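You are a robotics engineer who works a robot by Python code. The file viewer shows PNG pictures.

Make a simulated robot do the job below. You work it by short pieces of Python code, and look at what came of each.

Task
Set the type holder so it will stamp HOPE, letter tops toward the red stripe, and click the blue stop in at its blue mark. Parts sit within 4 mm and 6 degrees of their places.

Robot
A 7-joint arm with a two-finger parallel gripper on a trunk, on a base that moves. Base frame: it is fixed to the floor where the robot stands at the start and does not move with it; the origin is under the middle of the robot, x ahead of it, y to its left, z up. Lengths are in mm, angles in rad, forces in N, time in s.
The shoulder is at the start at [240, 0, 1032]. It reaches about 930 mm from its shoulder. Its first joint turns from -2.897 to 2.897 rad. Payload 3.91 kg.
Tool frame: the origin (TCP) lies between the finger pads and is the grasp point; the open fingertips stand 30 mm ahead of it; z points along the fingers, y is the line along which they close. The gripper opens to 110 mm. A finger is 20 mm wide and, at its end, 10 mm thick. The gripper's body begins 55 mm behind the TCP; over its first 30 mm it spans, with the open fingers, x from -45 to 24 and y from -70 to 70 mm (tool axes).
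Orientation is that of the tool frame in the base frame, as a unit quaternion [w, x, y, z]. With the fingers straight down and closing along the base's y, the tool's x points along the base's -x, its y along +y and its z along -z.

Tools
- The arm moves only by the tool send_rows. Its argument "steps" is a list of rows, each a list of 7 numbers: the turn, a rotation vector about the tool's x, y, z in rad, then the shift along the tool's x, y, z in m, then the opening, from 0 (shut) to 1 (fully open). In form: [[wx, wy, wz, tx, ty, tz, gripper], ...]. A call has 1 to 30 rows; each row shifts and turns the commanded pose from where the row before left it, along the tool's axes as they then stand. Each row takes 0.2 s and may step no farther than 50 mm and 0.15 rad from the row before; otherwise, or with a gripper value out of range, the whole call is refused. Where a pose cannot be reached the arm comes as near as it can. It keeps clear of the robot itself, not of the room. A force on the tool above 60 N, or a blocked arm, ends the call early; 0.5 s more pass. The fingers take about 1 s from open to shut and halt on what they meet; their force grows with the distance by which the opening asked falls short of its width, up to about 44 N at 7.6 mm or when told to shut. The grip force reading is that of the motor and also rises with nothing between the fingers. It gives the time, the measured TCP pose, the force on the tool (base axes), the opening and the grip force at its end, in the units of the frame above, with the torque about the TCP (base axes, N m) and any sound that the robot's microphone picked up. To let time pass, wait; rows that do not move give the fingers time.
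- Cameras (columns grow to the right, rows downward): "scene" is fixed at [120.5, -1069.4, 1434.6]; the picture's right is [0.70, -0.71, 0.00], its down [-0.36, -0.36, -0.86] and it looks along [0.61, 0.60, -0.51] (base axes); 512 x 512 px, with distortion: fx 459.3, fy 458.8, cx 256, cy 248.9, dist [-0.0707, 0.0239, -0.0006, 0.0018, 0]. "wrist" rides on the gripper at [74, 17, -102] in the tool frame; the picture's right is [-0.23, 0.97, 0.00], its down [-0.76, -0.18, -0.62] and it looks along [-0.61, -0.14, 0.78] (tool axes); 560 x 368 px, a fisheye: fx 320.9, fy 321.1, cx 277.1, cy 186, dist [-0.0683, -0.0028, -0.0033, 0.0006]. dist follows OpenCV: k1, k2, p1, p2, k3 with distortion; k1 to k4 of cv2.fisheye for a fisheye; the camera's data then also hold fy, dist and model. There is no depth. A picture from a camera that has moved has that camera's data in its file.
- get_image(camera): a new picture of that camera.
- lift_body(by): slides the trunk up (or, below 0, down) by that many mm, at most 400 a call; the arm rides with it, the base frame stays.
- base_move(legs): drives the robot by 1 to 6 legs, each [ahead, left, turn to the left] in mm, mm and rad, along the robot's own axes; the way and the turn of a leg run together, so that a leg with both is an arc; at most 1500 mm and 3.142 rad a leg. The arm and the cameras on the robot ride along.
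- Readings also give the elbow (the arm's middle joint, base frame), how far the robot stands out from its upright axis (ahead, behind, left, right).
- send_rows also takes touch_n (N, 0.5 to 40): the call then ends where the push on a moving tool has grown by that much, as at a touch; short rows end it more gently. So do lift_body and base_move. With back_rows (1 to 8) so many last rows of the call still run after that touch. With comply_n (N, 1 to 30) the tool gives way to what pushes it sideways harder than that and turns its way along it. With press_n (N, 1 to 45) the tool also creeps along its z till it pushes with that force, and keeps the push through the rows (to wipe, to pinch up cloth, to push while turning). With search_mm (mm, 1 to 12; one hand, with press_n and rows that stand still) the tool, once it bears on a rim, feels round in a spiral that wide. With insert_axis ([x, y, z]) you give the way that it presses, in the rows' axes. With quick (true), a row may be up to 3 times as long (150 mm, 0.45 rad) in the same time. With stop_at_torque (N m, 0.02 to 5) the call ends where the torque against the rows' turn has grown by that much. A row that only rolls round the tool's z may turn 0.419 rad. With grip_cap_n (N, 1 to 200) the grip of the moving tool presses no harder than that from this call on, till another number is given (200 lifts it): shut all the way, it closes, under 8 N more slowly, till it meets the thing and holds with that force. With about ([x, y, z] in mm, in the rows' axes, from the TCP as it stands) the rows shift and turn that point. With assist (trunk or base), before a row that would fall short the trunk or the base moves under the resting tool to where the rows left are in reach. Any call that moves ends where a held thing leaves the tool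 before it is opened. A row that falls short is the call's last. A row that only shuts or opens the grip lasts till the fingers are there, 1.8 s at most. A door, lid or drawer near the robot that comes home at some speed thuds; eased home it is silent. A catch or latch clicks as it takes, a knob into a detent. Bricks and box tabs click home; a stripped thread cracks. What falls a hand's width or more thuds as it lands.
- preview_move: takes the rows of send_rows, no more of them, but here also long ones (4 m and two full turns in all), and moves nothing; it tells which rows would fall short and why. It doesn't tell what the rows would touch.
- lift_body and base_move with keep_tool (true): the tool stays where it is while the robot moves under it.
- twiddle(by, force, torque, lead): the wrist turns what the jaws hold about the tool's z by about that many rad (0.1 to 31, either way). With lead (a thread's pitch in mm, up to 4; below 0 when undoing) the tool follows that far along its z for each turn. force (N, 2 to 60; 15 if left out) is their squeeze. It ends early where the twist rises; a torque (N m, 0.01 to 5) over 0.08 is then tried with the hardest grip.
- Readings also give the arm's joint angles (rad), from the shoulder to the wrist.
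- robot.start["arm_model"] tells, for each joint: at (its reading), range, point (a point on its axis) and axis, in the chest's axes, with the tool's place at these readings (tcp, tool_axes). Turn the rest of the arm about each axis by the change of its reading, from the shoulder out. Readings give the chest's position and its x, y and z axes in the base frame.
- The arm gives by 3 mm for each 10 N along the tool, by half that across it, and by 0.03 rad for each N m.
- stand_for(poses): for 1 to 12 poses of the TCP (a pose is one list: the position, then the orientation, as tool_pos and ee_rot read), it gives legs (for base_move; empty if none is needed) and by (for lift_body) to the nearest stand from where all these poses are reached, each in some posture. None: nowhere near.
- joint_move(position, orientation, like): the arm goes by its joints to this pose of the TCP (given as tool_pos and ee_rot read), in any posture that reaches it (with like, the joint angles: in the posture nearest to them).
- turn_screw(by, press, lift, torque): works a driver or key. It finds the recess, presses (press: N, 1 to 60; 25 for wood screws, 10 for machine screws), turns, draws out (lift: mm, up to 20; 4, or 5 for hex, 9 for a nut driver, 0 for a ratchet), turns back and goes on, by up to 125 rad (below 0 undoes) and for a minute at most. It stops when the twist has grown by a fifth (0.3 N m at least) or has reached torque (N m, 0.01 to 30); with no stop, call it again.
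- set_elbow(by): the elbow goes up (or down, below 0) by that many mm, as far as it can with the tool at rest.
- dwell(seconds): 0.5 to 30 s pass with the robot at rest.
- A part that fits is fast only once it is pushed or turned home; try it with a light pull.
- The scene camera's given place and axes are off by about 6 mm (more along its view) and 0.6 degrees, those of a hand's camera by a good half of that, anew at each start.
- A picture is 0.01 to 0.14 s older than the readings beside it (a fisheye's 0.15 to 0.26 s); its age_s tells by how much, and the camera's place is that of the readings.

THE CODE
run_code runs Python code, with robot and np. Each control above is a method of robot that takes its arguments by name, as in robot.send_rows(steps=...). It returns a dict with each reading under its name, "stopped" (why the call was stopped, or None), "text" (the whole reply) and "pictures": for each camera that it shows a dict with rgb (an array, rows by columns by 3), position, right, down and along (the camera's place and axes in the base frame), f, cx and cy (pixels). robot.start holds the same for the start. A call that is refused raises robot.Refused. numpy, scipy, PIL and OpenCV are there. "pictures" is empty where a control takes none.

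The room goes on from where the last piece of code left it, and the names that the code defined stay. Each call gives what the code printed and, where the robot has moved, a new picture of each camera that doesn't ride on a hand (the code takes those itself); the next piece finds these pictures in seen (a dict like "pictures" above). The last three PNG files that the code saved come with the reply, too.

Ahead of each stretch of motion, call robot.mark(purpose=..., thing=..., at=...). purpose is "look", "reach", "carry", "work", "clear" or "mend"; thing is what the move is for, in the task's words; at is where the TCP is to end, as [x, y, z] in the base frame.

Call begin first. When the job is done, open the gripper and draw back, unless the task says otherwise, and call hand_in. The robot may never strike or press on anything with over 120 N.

Request:
begin()

```text
The code runs in /workdir/runs/start0.
clock: 0.0
tool_pos: [441.9, -222.7, 1091.8]
ee_rot: [0.0, 0.0, 1.0, 0.0]
ft_force: [0.2, 0.4, -0.2]
torque: [-0.03, 0.0, 0.0]
grip_width: 109.9
grasp_force: 0.1
joint angles: [-0.363, 1.89, 0.909, 2.161, 0.908, 1.885, 1.124]
elbow: [562.1, 91.0, 1163.8]
trunk travel left (down, up): [-547.0, 136.0]
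robot x, y, heading: [-2.5, 1.4, -0.003]
stands out: [640.0, 340.0, 340.0, 340.0]
chest position: [139.8, 0.2, 1032.7]
chest axes: [[1.0, 0.0, 0.0], [0.0, 1.0, 0.0], [0.0, 0.0, 1.0]]
at 0 s; pictures: scene
```

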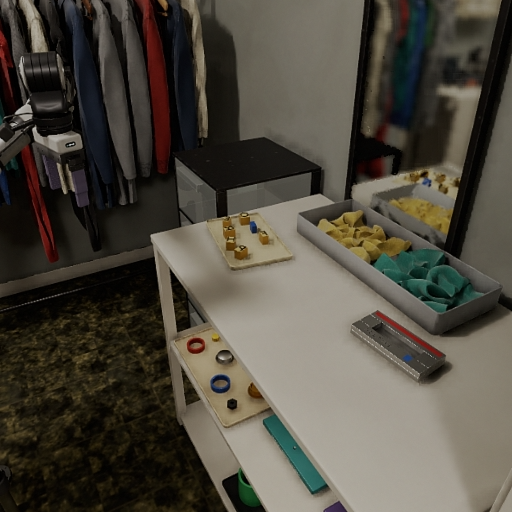

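```python
import numpy as np, cv2
from PIL import Image
print({k:(v if k not in('pictures','text') else None) for k,v in robot.start.items()})
s=robot.get_image(camera="scene"); w=robot.get_image(camera="wrist")
print(s['text']); 
S=s['pictures']['scene']; W=w['pictures']['wrist']
print({k:v for k,v in S.items() if k!='rgb'}); print({k:v for k,v in W.items() if k!='rgb'})
def crop(im,box,sc,name):
    x0,y0,x1,y1=box
    c=cv2.resize(np.ascontiguousarray(im[y0:y1,x0:x1]),None,fx=sc,fy=sc,interpolation=cv2.INTER_CUBIC)
    Image.fromarray(c).save(name)
crop(S['rgb'],(195,195,305,285),9,'a.png'); crop(S['rgb'],(340,295,460,395),8,'b.png'); crop(W['rgb'],(0,0,560,368),2,'c.png')
```

```text
{'stopped': None, 'text': None, 'clock': 0.0, 'tool_pos': [441.9, -222.7, 1091.8], 'ee_rot': [0.0, 0.0, 1.0, 0.0], 'ft_force': [0.2, 0.4, -0.2], 'torque': [-0.03, 0.0, 0.0], 'grip_width': 109.9, 'grasp_force': 0.1, 'joint angles': [-0.363, 1.89, 0.909, 2.161, 0.908, 1.885, 1.124], 'elbow': [562.1, 91.0, 1163.8], 'trunk travel left (down, up)': [-547.0, 136.0], 'robot x, y, heading': [-2.5, 1.4, -0.003], 'stands out': [640.0, 340.0, 340.0, 340.0], 'chest position': [139.8, 0.2, 1032.7], 'chest axes': [[1.0, 0.0, 0.0], [0.0, 1.0, 0.0], [0.0, 0.0, 1.0]], 'pictures': None, 'arm_model': {'at': [-0.36303, 1.89019, 0.90984, 2.16124, 0.90792, 1.88478, 1.12417], 'range': [[-2.86234, 2.86234], [-1.15192, 2.16421], [-2.56563, 2.56563], [0.03491, 2.56563], [-2.86234, 2.86234], [-2.00713, 2.00713], [-3.00197, 3.00197]], 'point': [[100.0, 0.0, 100.0], [100.0, 0.0, 0.0], [195.9, 36.4, 33.9], [423.0, 92.9, 133.6], [403.7, -11.8, 189.9], [303.1, -221.7, 265.6], [303.1, -221.8, 195.6]], 'axis': [[0.0, 0.0, -1.0], [0.3552, -0.9348, 0.0], [0.8875, 0.3372, 0.314], [0.4497, -0.4858, -0.7495], [-0.4109, -0.8576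, 0.3093], [0.9019, -0.432, 0.0002], [0.0, -0.0005, -1.0]], 'slides': [False, False, False, False, False, False, False], 'tcp': [303.1, -221.8, 60.6], 'tool_axes': [[-1.0, 0.0001, 0.0], [0.0001, 1.0, -0.0005], [0.0, -0.0005, -1.0]]}}
taken
{'position': array([  120.5, -1069.4,  1434.6]), 'right': array([ 0.7044, -0.7098,  0.    ]), 'down': array([-0.3649, -0.362 , -0.8578]), 'along': array([ 0.6089,  0.6042, -0.514 ]), 'f': 459.3, 'cx': 256.0, 'cy': 248.9, 'fy': 458.8, 'dist': array([-0.0707,  0.0239, -0.0006,  0.0018,  0.    ]), 'model': 'radial', 'age_s': 0.138}
{'position': array([ 370.1, -204.4, 1193.8]), 'right': array([0.2275, 0.9738, 0.0021]), 'down': array([ 0.7614, -0.1793,  0.6231]), 'along': array([ 0.6071, -0.1402, -0.7822]), 'f': 320.9, 'cx': 277.1, 'cy': 186.0, 'fy': 321.1, 'dist': array([-0.0683, -0.0028, -0.0033,  0.0006]), 'model': 'fisheye', 'age_s': 0.23}
at 0 s; pictures: a.png, b.png, c.png
```

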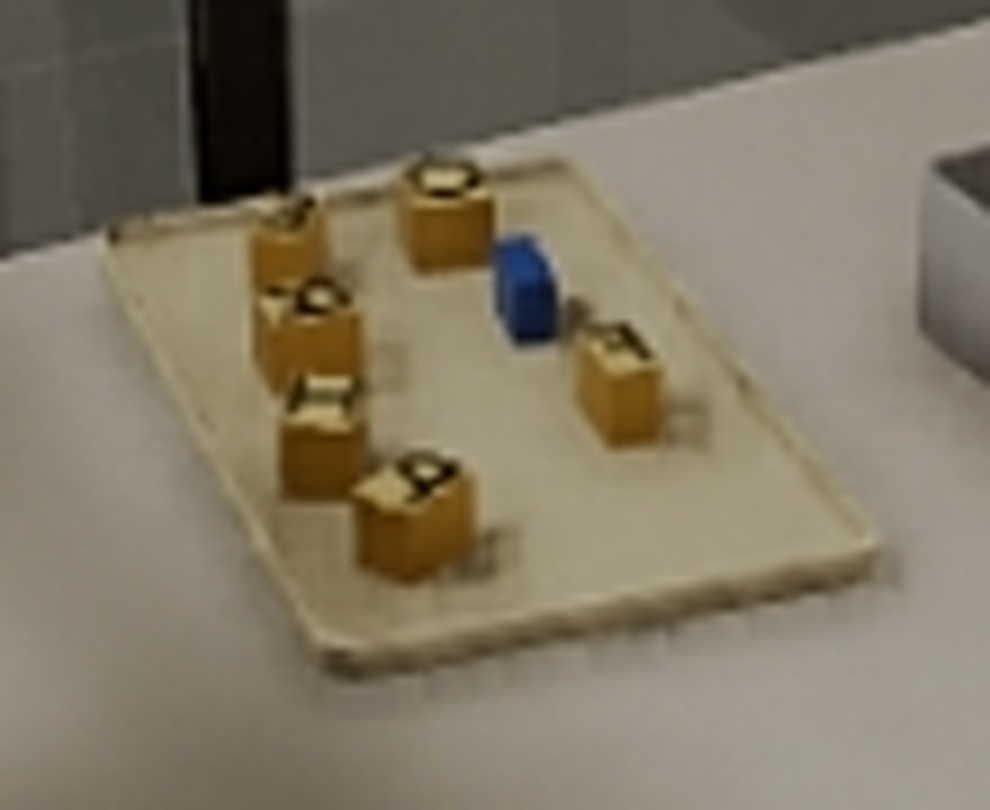

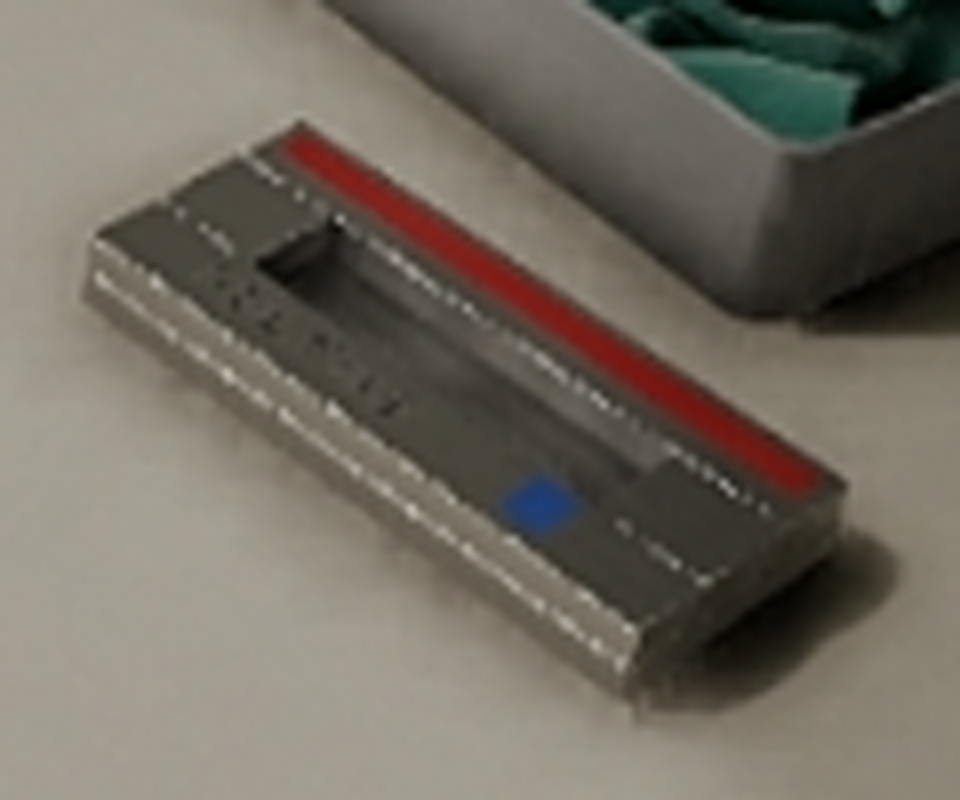

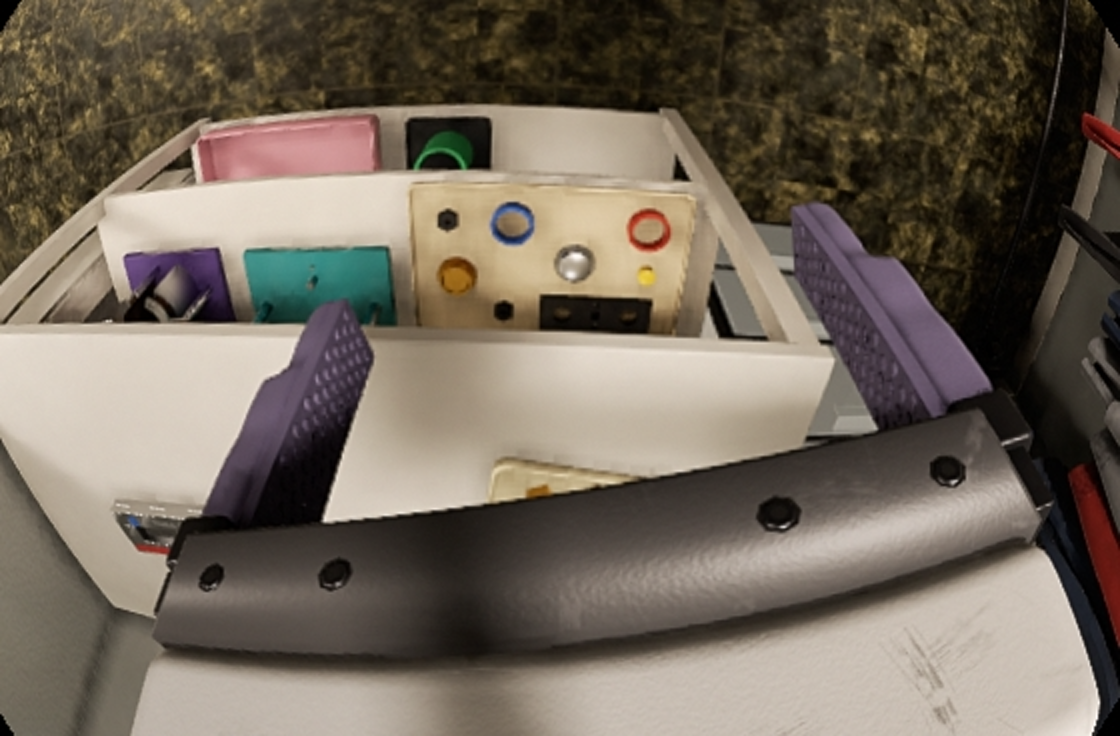

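```python
from scipy.spatial.transform import Rotation as Rot
def K(c): return np.array([[c['f'],0,c['cx']],[0,c['fy'],c['cy']],[0,0,1.]])
def Rc(c): return np.stack([c['right'],c['down'],c['along']],1)
def ray(c,uv):
    p=np.array(uv,float).reshape(-1,1,2)
    if c['model']=='fisheye': n=cv2.fisheye.undistortPoints(p,K(c),np.array(c['dist'],float))
    else: n=cv2.undistortPoints(p,K(c),np.array(c['dist'],float))
    n=n.reshape(-1,2); d=np.c_[n,np.ones(len(n))]@Rc(c).T
    d/=np.linalg.norm(d,axis=1)[:,None]
    return d[0] if np.ndim(uv)==1 else d
def proj(c,P):
    Q=(np.array(P,float).reshape(-1,3)-c['position'])@Rc(c)
    if c['model']=='fisheye':
        r=np.hypot(Q[:,0],Q[:,1])+1e-12; th=np.arctan2(r,Q[:,2]); k=c['dist']
        td=th*(1+k[0]*th**2+k[1]*th**4+k[2]*th**6+k[3]*th**8)
        x=Q[:,0]/r*td; y=Q[:,1]/r*td
    else:
        a=Q[:,0]/Q[:,2]; b=Q[:,1]/Q[:,2]; r2=a*a+b*b; k1,k2,p1,p2,k3=c['dist']
        f=1+k1*r2+k2*r2**2+k3*r2**3
        x=a*f+2*p1*a*b+p2*(r2+2*a*a); y=b*f+p1*(r2+2*b*b)+2*p2*a*b
    o=np.c_[c['f']*x+c['cx'],c['fy']*y+c['cy']]
    return o[0] if np.ndim(P)==1 else o
def onz(c,uv,z):
    d=ray(c,uv); t=(z-c['position'][2])/d[...,2]
    return c['position']+d*np.asarray(t)[...,None]
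def tri(obs):
    A=np.zeros((3,3));b=np.zeros(3)
    for c,uv in obs:
        d=ray(c,uv);M=np.eye(3)-np.outer(d,d);A+=M;b+=M@c['position']
    P=np.linalg.solve(A,b)
    return P,[np.round(proj(c,P)-uv,1) for c,uv in obs]
np.set_printoptions(precision=2,suppress=True)
print(tri([(S,(151,235)),(W,(415,179))]))
print(tri([(S,(195+330/9-.5,195+650/9-.5)),(W,(248,231))]))
print(tri([(S,(340+540/8-.5,295+507/8-.5)),(W,(66,260))]))
def ortho(c,x0,x1,y0,y1,z,sc):
    # picture: up=+x, left=+y
    xs=np.arange(x1,x0,-1/sc); ys=np.arange(y1,y0,-1/sc)
    X,Y=np.meshgrid(xs,ys,indexing='ij')
    uv=proj(c,np.c_[X.ravel(),Y.ravel(),np.full(X.size,z)]).astype(np.float32)
    return cv2.remap(np.ascontiguousarray(c['rgb']),uv[:,0].reshape(X.shape),uv[:,1].reshape(X.shape),cv2.INTER_CUBIC)
```

```text
(array([723.5 , -43.57, 790.78]), [array([-0.2,  0.3]), array([0.1, 0.6])])
(array([ 759.54, -347.26,  805.3 ]), [array([-0.1,  0.2]), array([0. , 0.4])])
(array([ 766.88, -828.44,  819.43]), [array([ 0.2, -0.4]), array([-0.1, -0.3])])
at 0 s; pictures: none, as the robot has not moved
```

```python
Image.fromarray(ortho(S,400,1200,-1200,100,795,0.9)).save('a.png')
for n,(u,v) in dict(P=(415,482),H=(325,397),R=(305,300),E=(288,218),O=(445,180),F=(617,345),stop=(527,262)).items():
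    print(n,onz(S,(195+u/9-.5,195+v/9-.5),825))
for (u,v) in [(95,240),(302,122),(848,485),(640,632),(258,262),(335,220),(675,457),(600,503)]:
    print(onz(S,(340+u/8-.5,295+v/8-.5),815))
for uv in [(151,235),(250,375),(345,508),(298,212),(352,200),(502,288),(439,316)]:
    print(uv,onz(S,uv,795),onz(S,uv,845))
print(robot.stand_for(poses=[[790,-800,830,0,0,1,0],[790,-800,930,0,0,1,0],[800,-300,830,0,0,1,0],[900,-170,830,0,0,1,0]]))
crop(S['rgb'],(0,0,512,512),2,'b.png')
```

```text
P [ 817.59 -321.52  825.  ]
H [ 832.82 -266.58  825.  ]
R [ 869.71 -217.11  825.  ]
E [ 903.43 -171.85  825.  ]
O [ 958.  -188.2  825. ]
F [ 917.2  -306.11  825.  ]
stop [ 936.19 -248.2   825.  ]
[ 777.23 -695.06  815.  ]
[ 857.07 -706.9   815.  ]
[ 828.49 -876.7   815.  ]
[ 750.13 -863.72  815.  ]
[ 799.35 -730.06  815.  ]
[ 827.73 -735.3   815.  ]
[ 808.35 -841.98  815.  ]
[ 781.48 -836.59  815.  ]
(151, 235) [721.09 -49.18 795.  ] [ 674.14 -128.94  845.  ]
(250, 375) [ 545.12 -632.12  795.  ] [ 511.92 -666.3   845.  ]
(345, 508) [ 460.62 -908.2   795.  ] [ 434.03 -920.8   845.  ]
(298, 212) [1130.55 -252.39  795.  ] [1051.59 -316.26  845.  ]
(352, 200) [1325.23 -321.02  795.  ] [1231.05 -379.52  845.  ]
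(502, 288) [1164.58 -867.03  795.  ] [1082.96 -882.85  845.  ]
(439, 316) [ 957.18 -805.01  795.  ] [ 891.77 -825.68  845.  ]
{'stopped': None, 'text': 'legs: [[225.0, -375.0, 0.0]]\nby: 0.0', 'legs': [[225.0, -375.0, 0.0]], 'by': 0.0, 'pictures': {}}
at 0 s; pictures: scene, a.png, b.png
```

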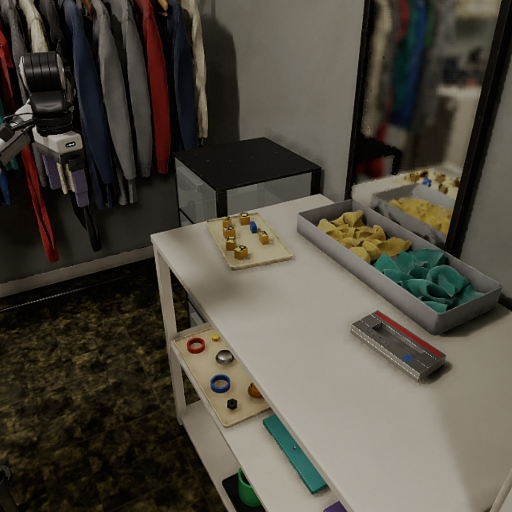

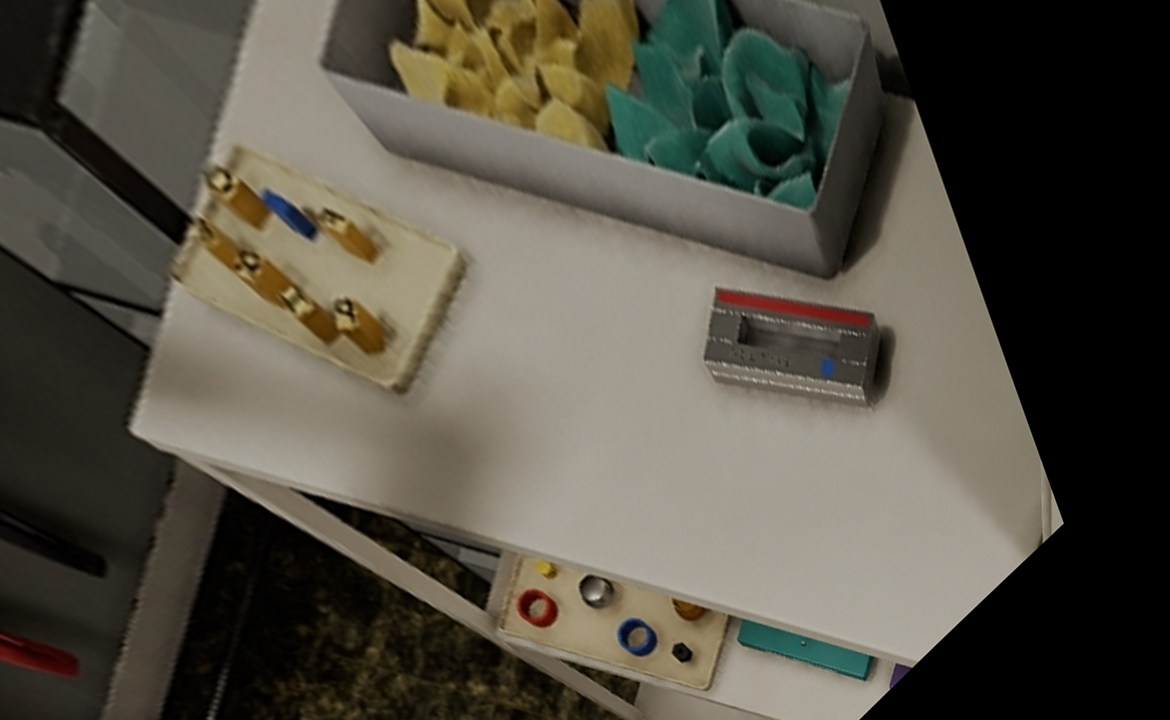

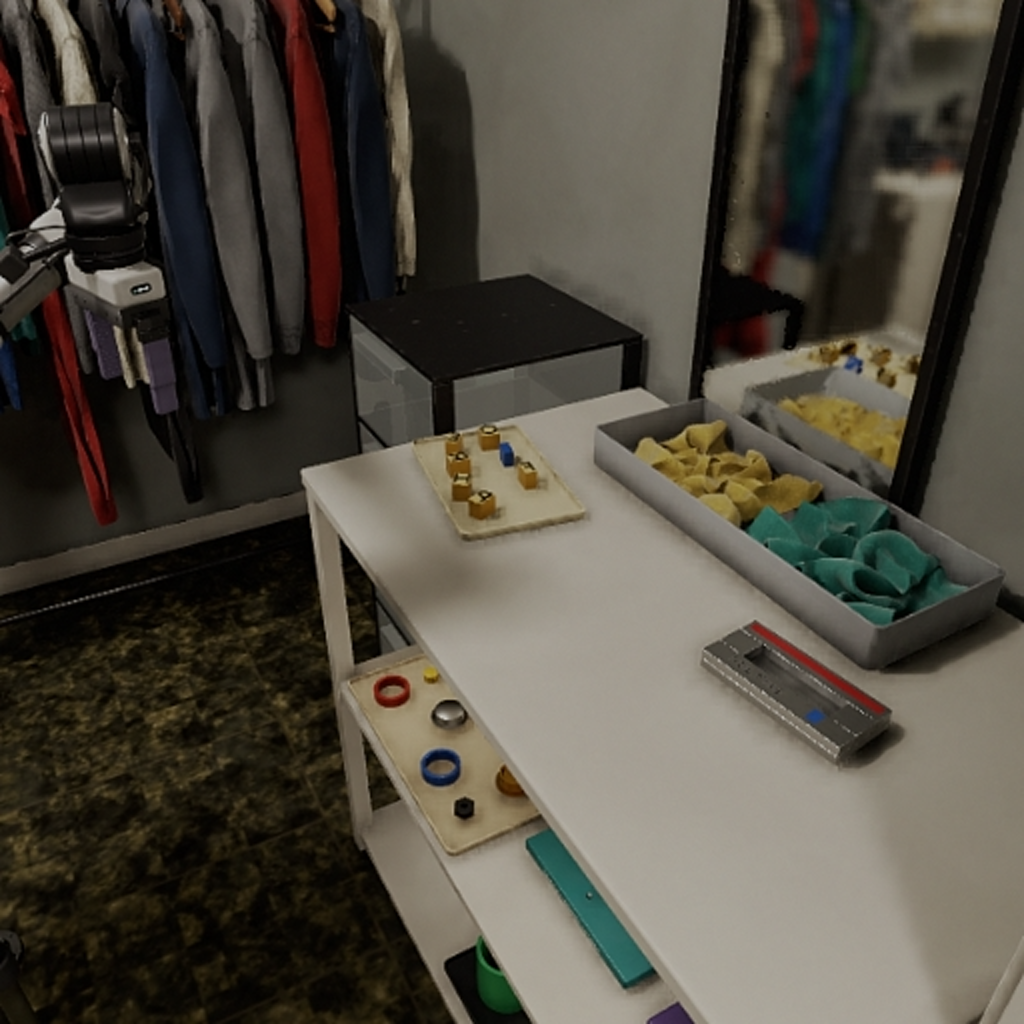

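```python
th=-0.291
n=np.array([0.957,-0.290]);t=np.array([0.290,0.957])
D=240*n-245*t-np.array([-2.5,1.4])
V=np.array([[np.sin(th)/th,-(1-np.cos(th))/th],[(1-np.cos(th))/th,np.sin(th)/th]])
v=np.linalg.solve(V,D);print(D,v)
end=240*n-245*t+444*n-223*t
robot.mark(purpose="reach",thing="type pieces and type holder",at=[float(end[0]),float(end[1]),1092])
r=robot.base_move(legs=[[float(v[0]),float(v[1]),th]]);print(r['text'])
W1=robot.get_image(camera="wrist")['pictures']['wrist']
crop(W1['rgb'],(0,0,560,368),2,'c.png')
```

```text
[ 161.13 -305.46] [ 204.44 -279.86]
clock: 3.0
tool_pos: [518.6, -643.2, 1091.4]
ee_rot: [0.0, 0.146, 0.989, -0.001]
ft_force: [-0.8, -0.5, -0.2]
torque: [0.02, 0.01, 0.01]
grip_width: 109.9
grasp_force: 0.1
joint angles: [-0.363, 1.89, 0.909, 2.161, 0.908, 1.885, 1.124]
elbow: [723.8, -378.1, 1165.1]
trunk travel left (down, up): [-547.0, 136.0]
robot x, y, heading: [160.7, -302.1, -0.29]
stands out: [640.0, 340.0, 340.0, 340.0]
chest position: [293.4, -342.7, 1031.1]
chest axes: [[0.9568, -0.2907, 0.0], [0.2907, 0.9568, 0.0001], [0.0, -0.0001, 1.0]]
at 3 s; pictures: scene, c.png
```

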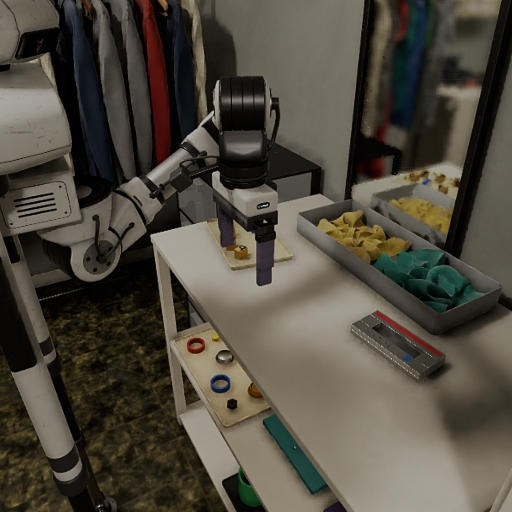

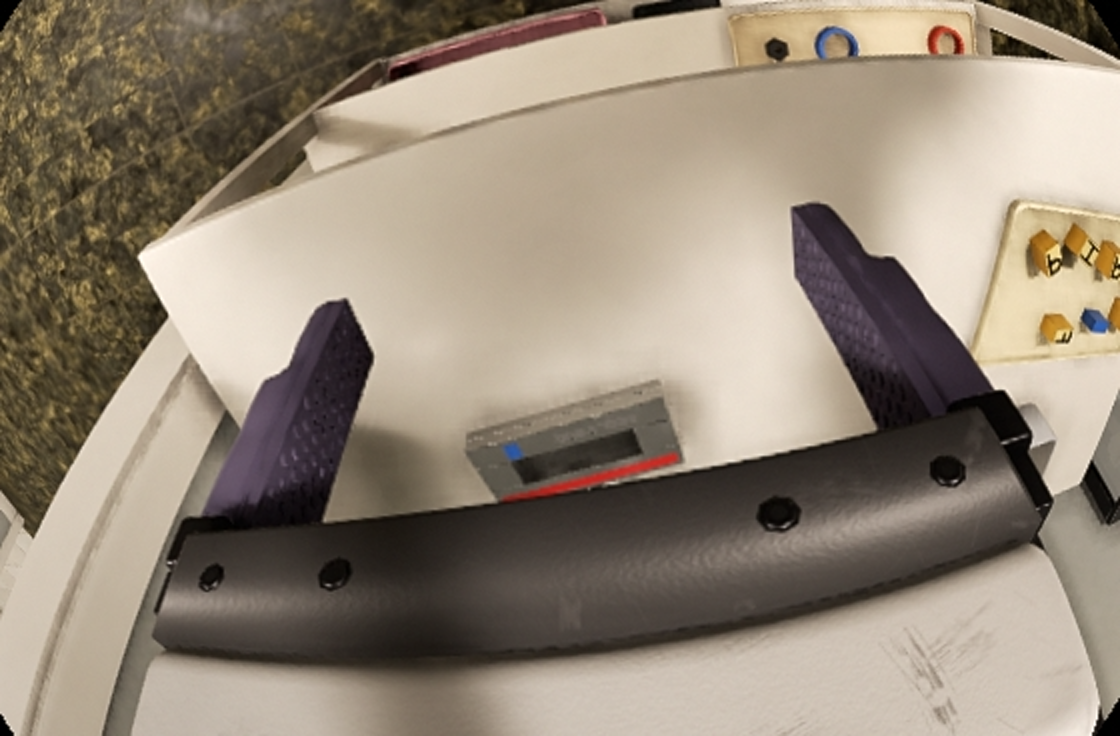

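```python
def shot(cam="wrist",N=4):
    ps=[robot.get_image(camera=cam)['pictures'][cam] for _ in range(N)]
    c=dict(ps[-1]); c['rgb']=np.mean([p['rgb'].astype(float) for p in ps],0).round().astype(np.uint8)
    return c
W1=shot()
crop(W1['rgb'],(225,180,350,260),9,'a.png'); crop(W1['rgb'],(480,95,560,185),10,'b.png')
Image.fromarray(ortho(W1,720,880,-900,-670,817,4)).save('c.png')
```

```text
at 3 s; pictures: a.png, b.png, c.png
```

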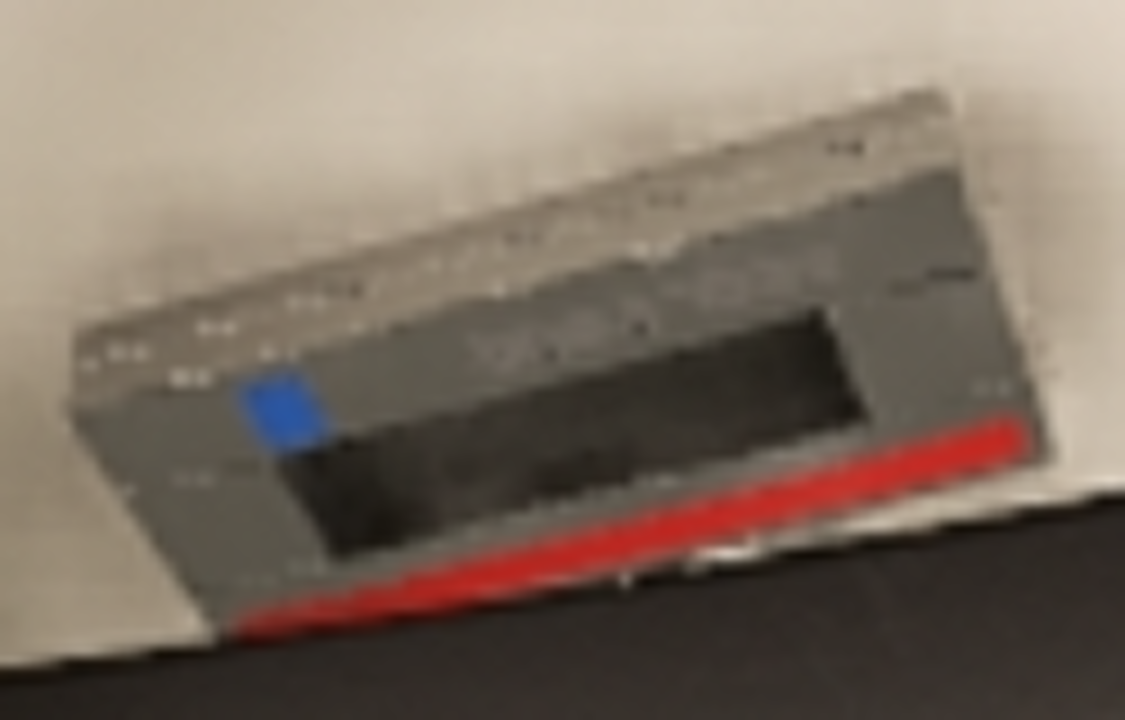

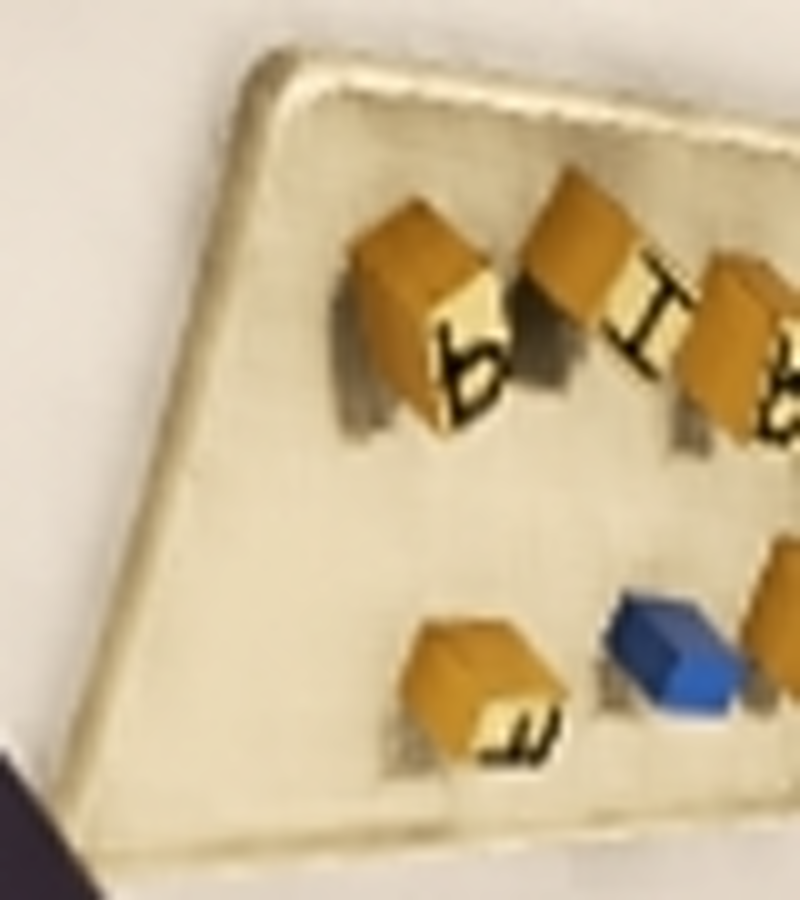

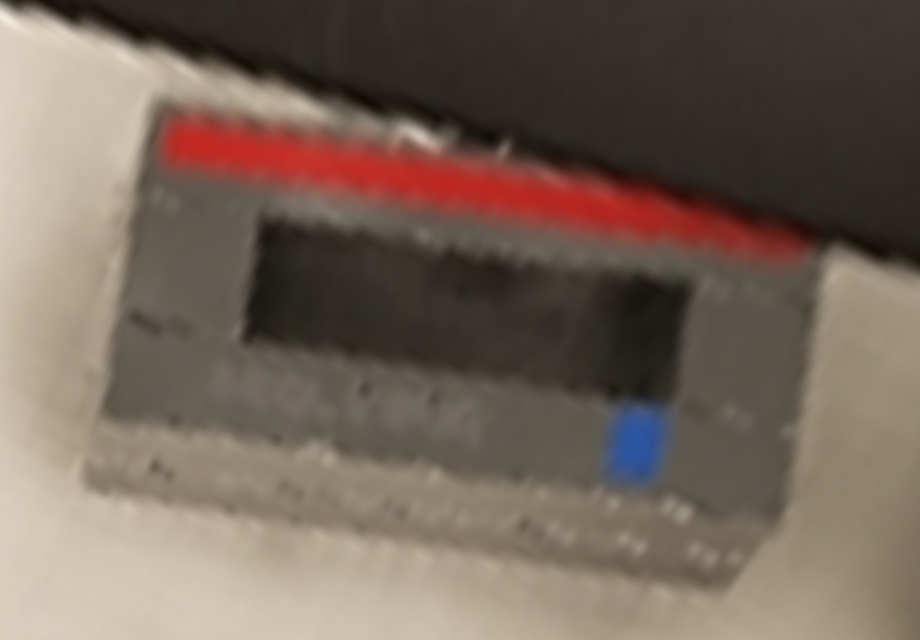

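```python
from scipy.interpolate import PchipInterpolator
cur=r
def Rq(q): return Rot.from_quat([q[1],q[2],q[3],q[0]])
def Rpsi(psi): return Rot.from_euler('z',psi)*Rot.from_quat([0,1,0,0])
def psi_of(R):
    x=-R.as_matrix()[:,0]; return np.arctan2(x[1],x[0])
# camera in tool frame from given data
Rt=Rq(cur['ee_rot']).as_matrix()
camp=Rt.T@(W1['position']-np.array(cur['tool_pos'])); camR=Rt.T@Rc(W1)
print(camp,camR.T)
Rt0=Rq(robot.start['ee_rot']).as_matrix(); print(Rt0.T@(W['position']-np.array(robot.start['tool_pos'])),(Rt0.T@Rc(W)).T.round(4).tolist(), camR.T.round(4).tolist())
def camat(p,psi):
    R=Rpsi(psi).as_matrix(); c=dict(W1); c['position']=np.array(p)+R@camp; M=R@camR
    c['right'],c['down'],c['along']=M.T; return c
pcs=dict(P=(817.6,-321.5),H=(832.8,-266.6),R=(869.7,-217.1),E=(903.4,-171.9),O=(958,-188.2),F=(917.2,-306.1),S=(936.2,-248.2))
im=W1['rgb'].copy()
c=camat([850,-255,935],0.7)
for k,p in pcs.items():
    u=proj(c,[p[0],p[1],825]);cv2.putText(im,k,(int(u[0])-5,int(u[1])+5),0,0.5,(255,0,0),2)
crop(im,(0,0,560,368),2,'a.png')
def plan(wps,start=None,step=45.,astep=0.14,g0=None,round_=True):
    """wps: list of (pos, psi(unwrapped), opening mm). smooth rows"""
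    st=start or cur
    p0=np.array(st['tool_pos'],float); R0=Rq(st['ee_rot']); ps0=psi_of(R0)
    ps0+=2*np.pi*np.round((PSI[0]-ps0)/(2*np.pi))
    tilt=(R0*Rpsi(ps0).inv()).as_rotvec()
    X=np.array([[*p0,ps0,GR[0] if g0 is None else g0]]+[[*w[0],w[1],w[2]] for w in wps],float)
    d=np.maximum(np.linalg.norm(np.diff(X[:,:3],axis=0),axis=1)/step,np.abs(np.diff(X[:,3]))/astep)+1e-3
    s=np.r_[0,np.cumsum(np.sqrt(d))]
    ss=np.linspace(0,s[-1],600)
    Y=PchipInterpolator(s,X)(ss)
    dd=np.maximum(np.linalg.norm(np.diff(Y[:,:3],axis=0),axis=1)/step,np.abs(np.diff(Y[:,3]))/astep)+1e-9
    L=np.r_[0,np.cumsum(dd)]
    N=int(np.ceil(L[-1]+1.4)); w=np.ones(N)
    if N>=3: w[0]=0.5; w[-1]=0.35; w[-2]=0.75
    elif N==2: w[:]=[0.6,0.4]
    u=np.cumsum(w)/w.sum()*L[-1]
    Z=np.stack([np.interp(u,L,Y[:,i]) for i in range(5)],1)
    rows=[];p=p0;R=R0
    for i,z in enumerate(Z):
        Rn=Rot.from_rotvec(tilt*max(0,1-(i+1)/max(1,min(3,N))))*Rpsi(z[3])
        rows.append([*(R.inv()*Rn).as_rotvec(),*(R.inv().apply(z[:3]-p)/1000),float(np.clip(z[4]/110,0,1))])
        p=z[:3];R=Rn
    return [[float(a) for a in r_] for r_ in rows]
PSI=[-0.293];GR=[110.]
def show(r):
    R=Rq(r['ee_rot']); ps=psi_of(R)
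    print('t',r['clock'],'pos',r['tool_pos'],'psi %.4f'%ps,'tilt',(R*Rpsi(ps).inv()).as_rotvec().round(4).tolist(),'F',r['ft_force'],'T',r['torque'],'w',r['grip_width'],'gf',r['grasp_force'],'\n q',r['joint angles'],'elbow',r['elbow'],'stopped:',r['stopped'])
    for k in r:
        if k not in('stopped','text','clock','tool_pos','ee_rot','ft_force','torque','grip_width','grasp_force','joint angles','elbow','trunk travel left (down, up)','robot x, y, heading','stands out','chest position','chest axes','pictures'): print('  ',k,r[k])
def go(wps,step=45.,astep=0.14,**kw):
    global cur
    rows=plan(wps,step=step,astep=astep)
    assert len(rows)<=30,len(rows)
    cur=robot.send_rows(steps=rows,**kw); PSI[0]=wps[-1][1]; GR[0]=wps[-1][2]; show(cur); return cur
rows=plan([([850,-255,935],0.7,110)]);print(len(rows))
print(robot.preview_move(steps=rows)['text'])
```

```text
[  73.31   17.14 -103.06] [[-0.23  0.97 -0.  ]
 [-0.76 -0.18 -0.62]
 [-0.61 -0.14  0.78]]
[  71.8   18.3 -102. ] [[-0.2275, 0.9738, -0.0021], [-0.7614, -0.1793, -0.6231], [-0.6071, -0.1402, 0.7822]] [[-0.2281, 0.9736, -0.0002], [-0.7621, -0.1786, -0.6222], [-0.6058, -0.1419, 0.7829]]
14
every row is in reach
at 3 s; pictures: scene, a.png
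```

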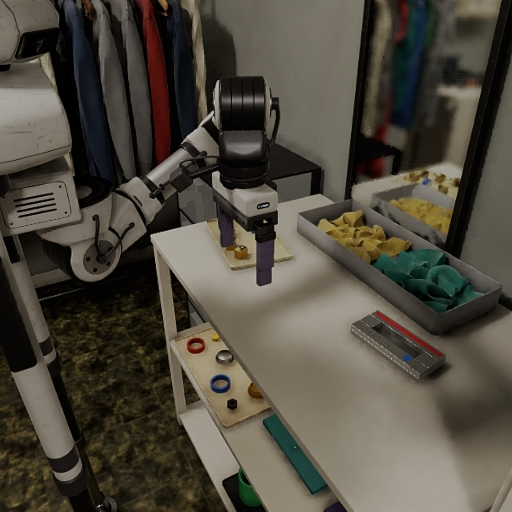

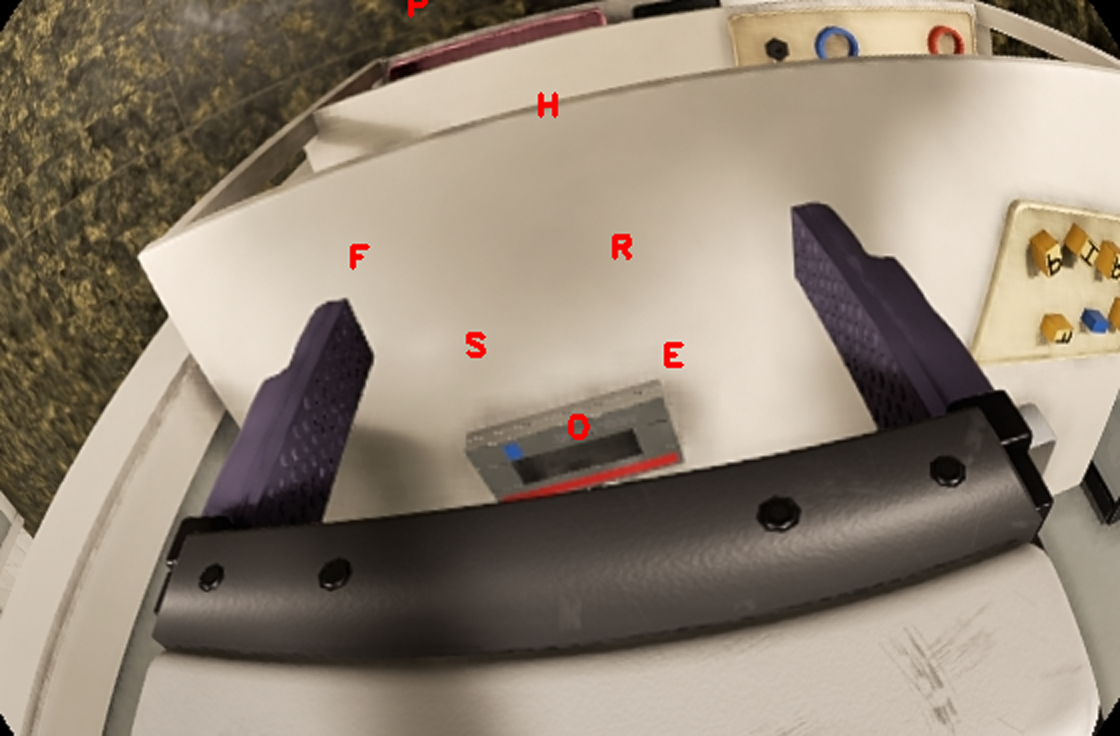

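```python
robot.mark(purpose="reach",thing="type piece E",at=[835,-270,945])
go([([835,-270,945],0.7,110)])
def snap(N=4):
    c=shot('wrist',N); c['st']={k:cur[k] for k in ('tool_pos','ee_rot','joint angles','chest position','chest axes','grip_width')}
    Rt=Rq(cur['ee_rot']).as_matrix()
    print('cam in tool',Rt.T@(c['position']-np.array(cur['tool_pos'])))
    return c
W2=snap()
crop(W2['rgb'],(0,0,560,368),2,'a.png')
Image.fromarray(ortho(W2,780,1000,-370,-130,825,4.5)).save('c.png')
```

```text
t 6.0 pos [834.8, -269.3, 946.6] psi 0.6960 tilt [0.005, 0.0039, 0.0] F [-1.1, 0.5, -0.5] T [0.0, 0.0, 0.02] w 109.9 gf 0.1 
 q [-1.501, 1.77, 1.396, 1.909, 1.326, 1.67, 1.712] elbow [548.6, -54.8, 1107.5] stopped: None
   joints allow a turn about the tool's z of [1.222, -1.92]
cam in tool [  74.77   17.65 -101.3 ]
at 6 s; pictures: scene, a.png, c.png
```

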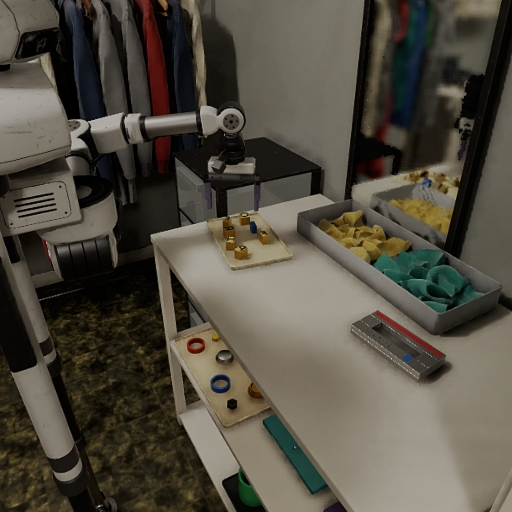

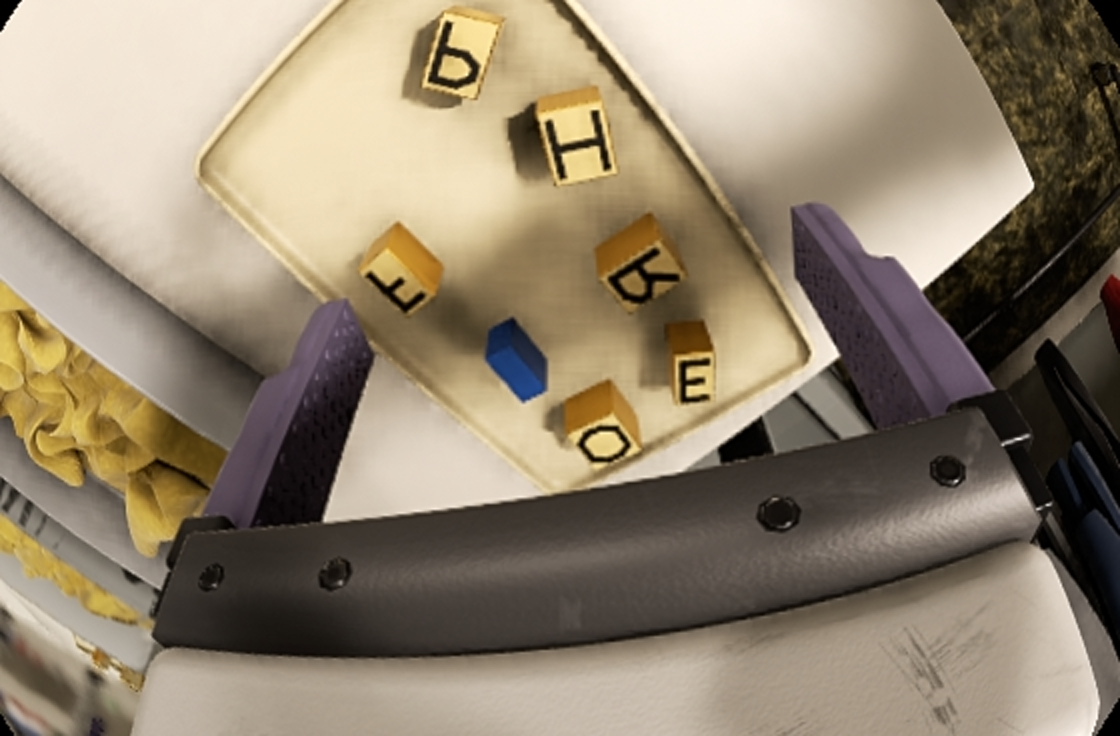

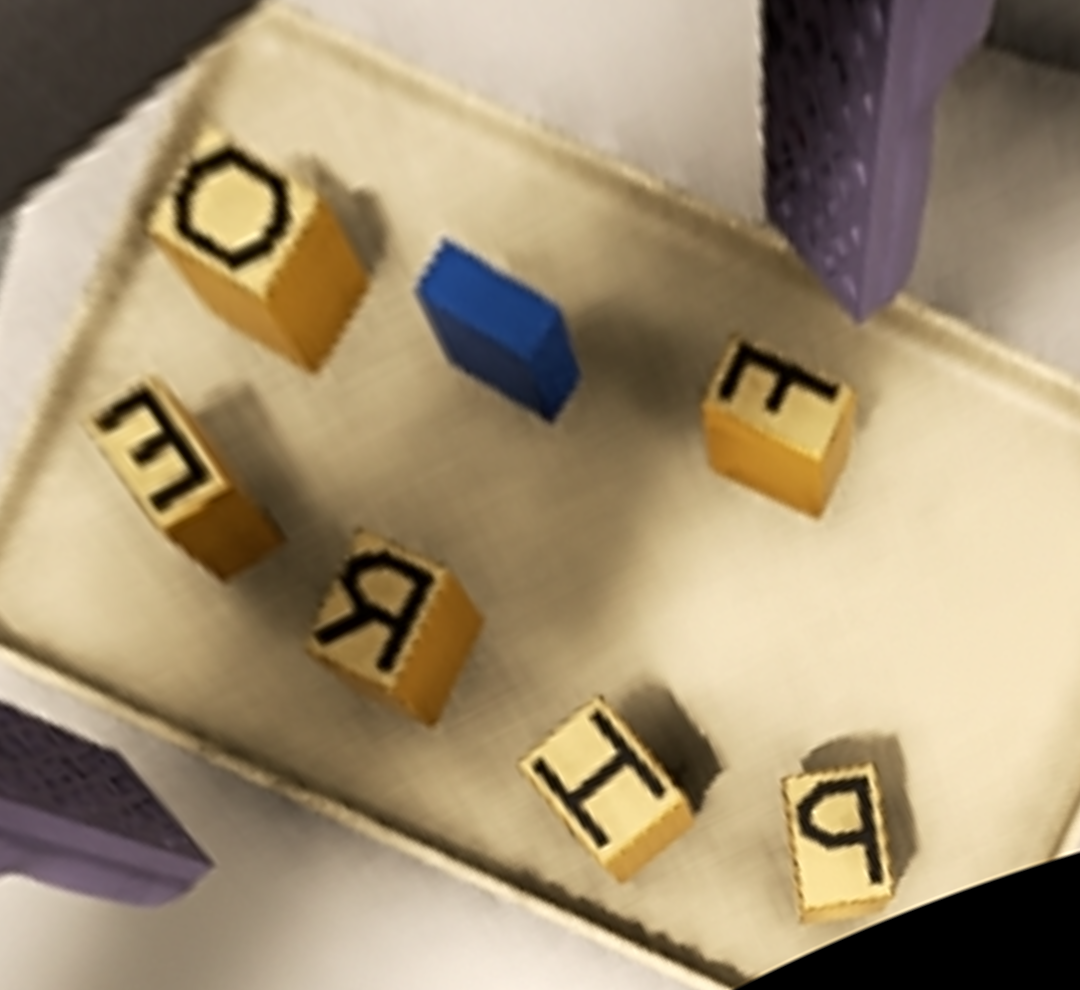

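```python
from scipy.optimize import least_squares
from scipy.ndimage import map_coordinates, gaussian_filter1d
# box: x,y,a (direction of letter top / long axis), w, d, ztop, h
def corners(b):
    x,y,a,w,d,zt,h=b; u=np.array([np.cos(a),np.sin(a),0]); v=np.array([-np.sin(a),np.cos(a),0]); c=np.array([x,y,zt])
    T=np.array([c+su*d/2*u+sv*w/2*v for su,sv in((1,1),(-1,1),(-1,-1),(1,-1))])
    return np.r_[T,T-[0,0,h]]
def visedges(C,cp):
    ctr=C.mean(0); fv=[]
    for i in range(4):
        j=(i+1)%4; m=(C[i]+C[j]+C[i+4]+C[j+4])/4; nn=m-ctr; nn/=np.linalg.norm(nn); e=cp-m
        fv.append(nn@e/np.linalg.norm(e))
    E=[]
    for i in range(4):
        j=(i+1)%4
        if not(0<fv[i]<0.07):E.append((i,j))
        if fv[i]>0.07:E.append((i+4,j+4))
        if (fv[i]>0.07 and fv[i-1]<0) or (fv[i-1]>0.07 and fv[i]<0):E.append((i,i+4))
    return E
def findedge(c,A,B,rng=2.5,n=9,mask=None,thr=6):
    ts=np.linspace(0.15,0.85,n); P=A+ts[:,None]*(B-A); u=proj(c,P); u2=proj(c,P+(B-A)*0.01)
    tg=u2-u; tg/=np.linalg.norm(tg,axis=1)[:,None]; nr=np.c_[-tg[:,1],tg[:,0]]
    ss=np.arange(-rng-1.5,rng+1.51,0.1); out=[]; im=c['rgb'].astype(float)
    for k in range(n):
        if not(3<u[k,0]<im.shape[1]-4 and 3<u[k,1]<im.shape[0]-4): continue
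        if mask is not None and mask[int(round(u[k,1])),int(round(u[k,0]))]: continue
        pr=0
        for o in(-1,-.5,0,.5,1):
            q=u[k]+ss[:,None]*nr[k]+o*tg[k]
            pr=pr+np.stack([map_coordinates(im[...,ch],[q[:,1],q[:,0]],order=1) for ch in range(3)],1)/5
        g=np.linalg.norm(gaussian_filter1d(pr,5,axis=0,order=1),axis=1)*10
        pk=[i for i in range(15,len(ss)-15) if g[i]>=g[i-1] and g[i]>g[i+1] and g[i]>thr]
        if not pk: continue
        i=max(pk,key=lambda i:min(g[i],35)*np.exp(-ss[i]**2/(2*(rng*0.6)**2)))
        out.append(u[k]+ss[i]*nr[k])
    return np.array(out).reshape(-1,2)
def eres(c,A,B,pts):
    nn=np.cross(A-c['position'],B-c['position']); nn/=np.linalg.norm(nn)
    return ray(c,pts)@nn*c['f']
def draw(c,segs,box,sc,name=None,pts=None):
    x0,y0,x1,y1=box
    im=cv2.resize(np.ascontiguousarray(c['rgb'][y0:y1,x0:x1]),None,fx=sc,fy=sc,interpolation=cv2.INTER_CUBIC)
    for A,B in segs:
        u=(proj(c,A+np.linspace(0,1,12)[:,None]*(B-A))-[x0,y0]+.5)*sc-.5
        cv2.polylines(im,[np.round(u*16).astype(np.int32)],False,(0,255,0),1,cv2.LINE_AA,4)
    if pts is not None:
        for p in pts: cv2.circle(im,tuple(np.round((p-[x0,y0]+.5)*sc-.5).astype(int).tolist()),2,(255,0,255),-1)
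    if name: Image.fromarray(im).save(name)
    return im
def bsegs(c,b):
    C=corners(b); return [(C[i],C[j]) for i,j in visedges(C,c['position'])]
o2w=lambda p:np.array([1000-p[1]/4.5,-130-p[0]/4.5])
tops=dict(E=[(82,422),(163,530),(232,480),(152,373)],O=[(150,228),(263,298),(322,194),(213,123)],H=[(518,765),(600,865),(680,795),(600,695)],P=[(781,773),(799,908),(893,895),(877,762)],S=[(416,290),(528,357),(560,305),(447,238)],R=[(358,528),(305,648),(397,690),(450,567)],F=[(702,405),(823,459),(855,388),(735,335)])
B={}
for k,q in tops.items():
    q=np.array([o2w(p) for p in q]); u=(q[0]+q[3]-q[1]-q[2])/2; v=(q[0]+q[1]-q[2]-q[3])/2
    B[k]=np.array([*q.mean(0),np.arctan2(u[1],u[0]),np.linalg.norm(v),np.linalg.norm(u),825,27.])
def fitbox(c,b,free=(0,1,2,3,4,6),mask=None,rng=2.):
    b=b.copy(); free=list(free)
    for it in range(3):
        C=corners(b); ob=[(i,j,findedge(c,C[i],C[j],rng if it==0 else 1.3,mask=mask)) for i,j in visedges(C,c['position'])]; ob=[o for o in ob if len(o[2])]
        def f(x):
            bb=b.copy(); bb[free]=x; C=corners(bb); return np.concatenate([eres(c,C[i],C[j],p) for i,j,p in ob])
        s=least_squares(f,b[free],loss='soft_l1',f_scale=0.3); b[free]=s.x
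    return b,ob,np.sqrt(np.mean(s.fun**2))
pts=[];segs=[];OB2={}
for k in B:
    B[k],ob,e=fitbox(W2,B[k]); OB2[k]=ob; print(k,B[k],'a %.3f'%B[k][2],round(e,2)); pts+=[p for o in ob for p in o[2]]; segs+=bsegs(W2,B[k])
draw(W2,segs,(170,0,380,245),5,'a.png',pts)
draw(W1,[s for k in B for s in bsegs(W1,B[k])],(480,95,560,185),10,'b.png')
draw(S,[s for k in B for s in bsegs(S,B[k])],(205,200,295,275),11,'c.png');
```

```text
E [ 898.98 -165.17    0.56   17.48   29.26  825.     24.59] a 0.561 0.34
O [ 952.86 -181.74    1.04   26.08   30.1   825.     26.37] a 1.045 0.34
H [ 826.66 -263.58    0.69   23.51   29.13  825.     26.86] a 0.691 0.26
P [ 814.76 -320.36    0.17   11.9    28.95  825.     29.87] a 0.168 0.39
S [ 933.56 -238.08    1.03   13.57   29.88  825.     22.86] a 1.029 0.13
R [ 864.47 -213.65   -0.43   21.48   29.44  825.     26.62] a -0.433 0.41
F [ 911.47 -302.75    1.11   16.4    29.64  825.     25.62] a 1.113 0.45
at 6 s; pictures: a.png, b.png, c.png
```

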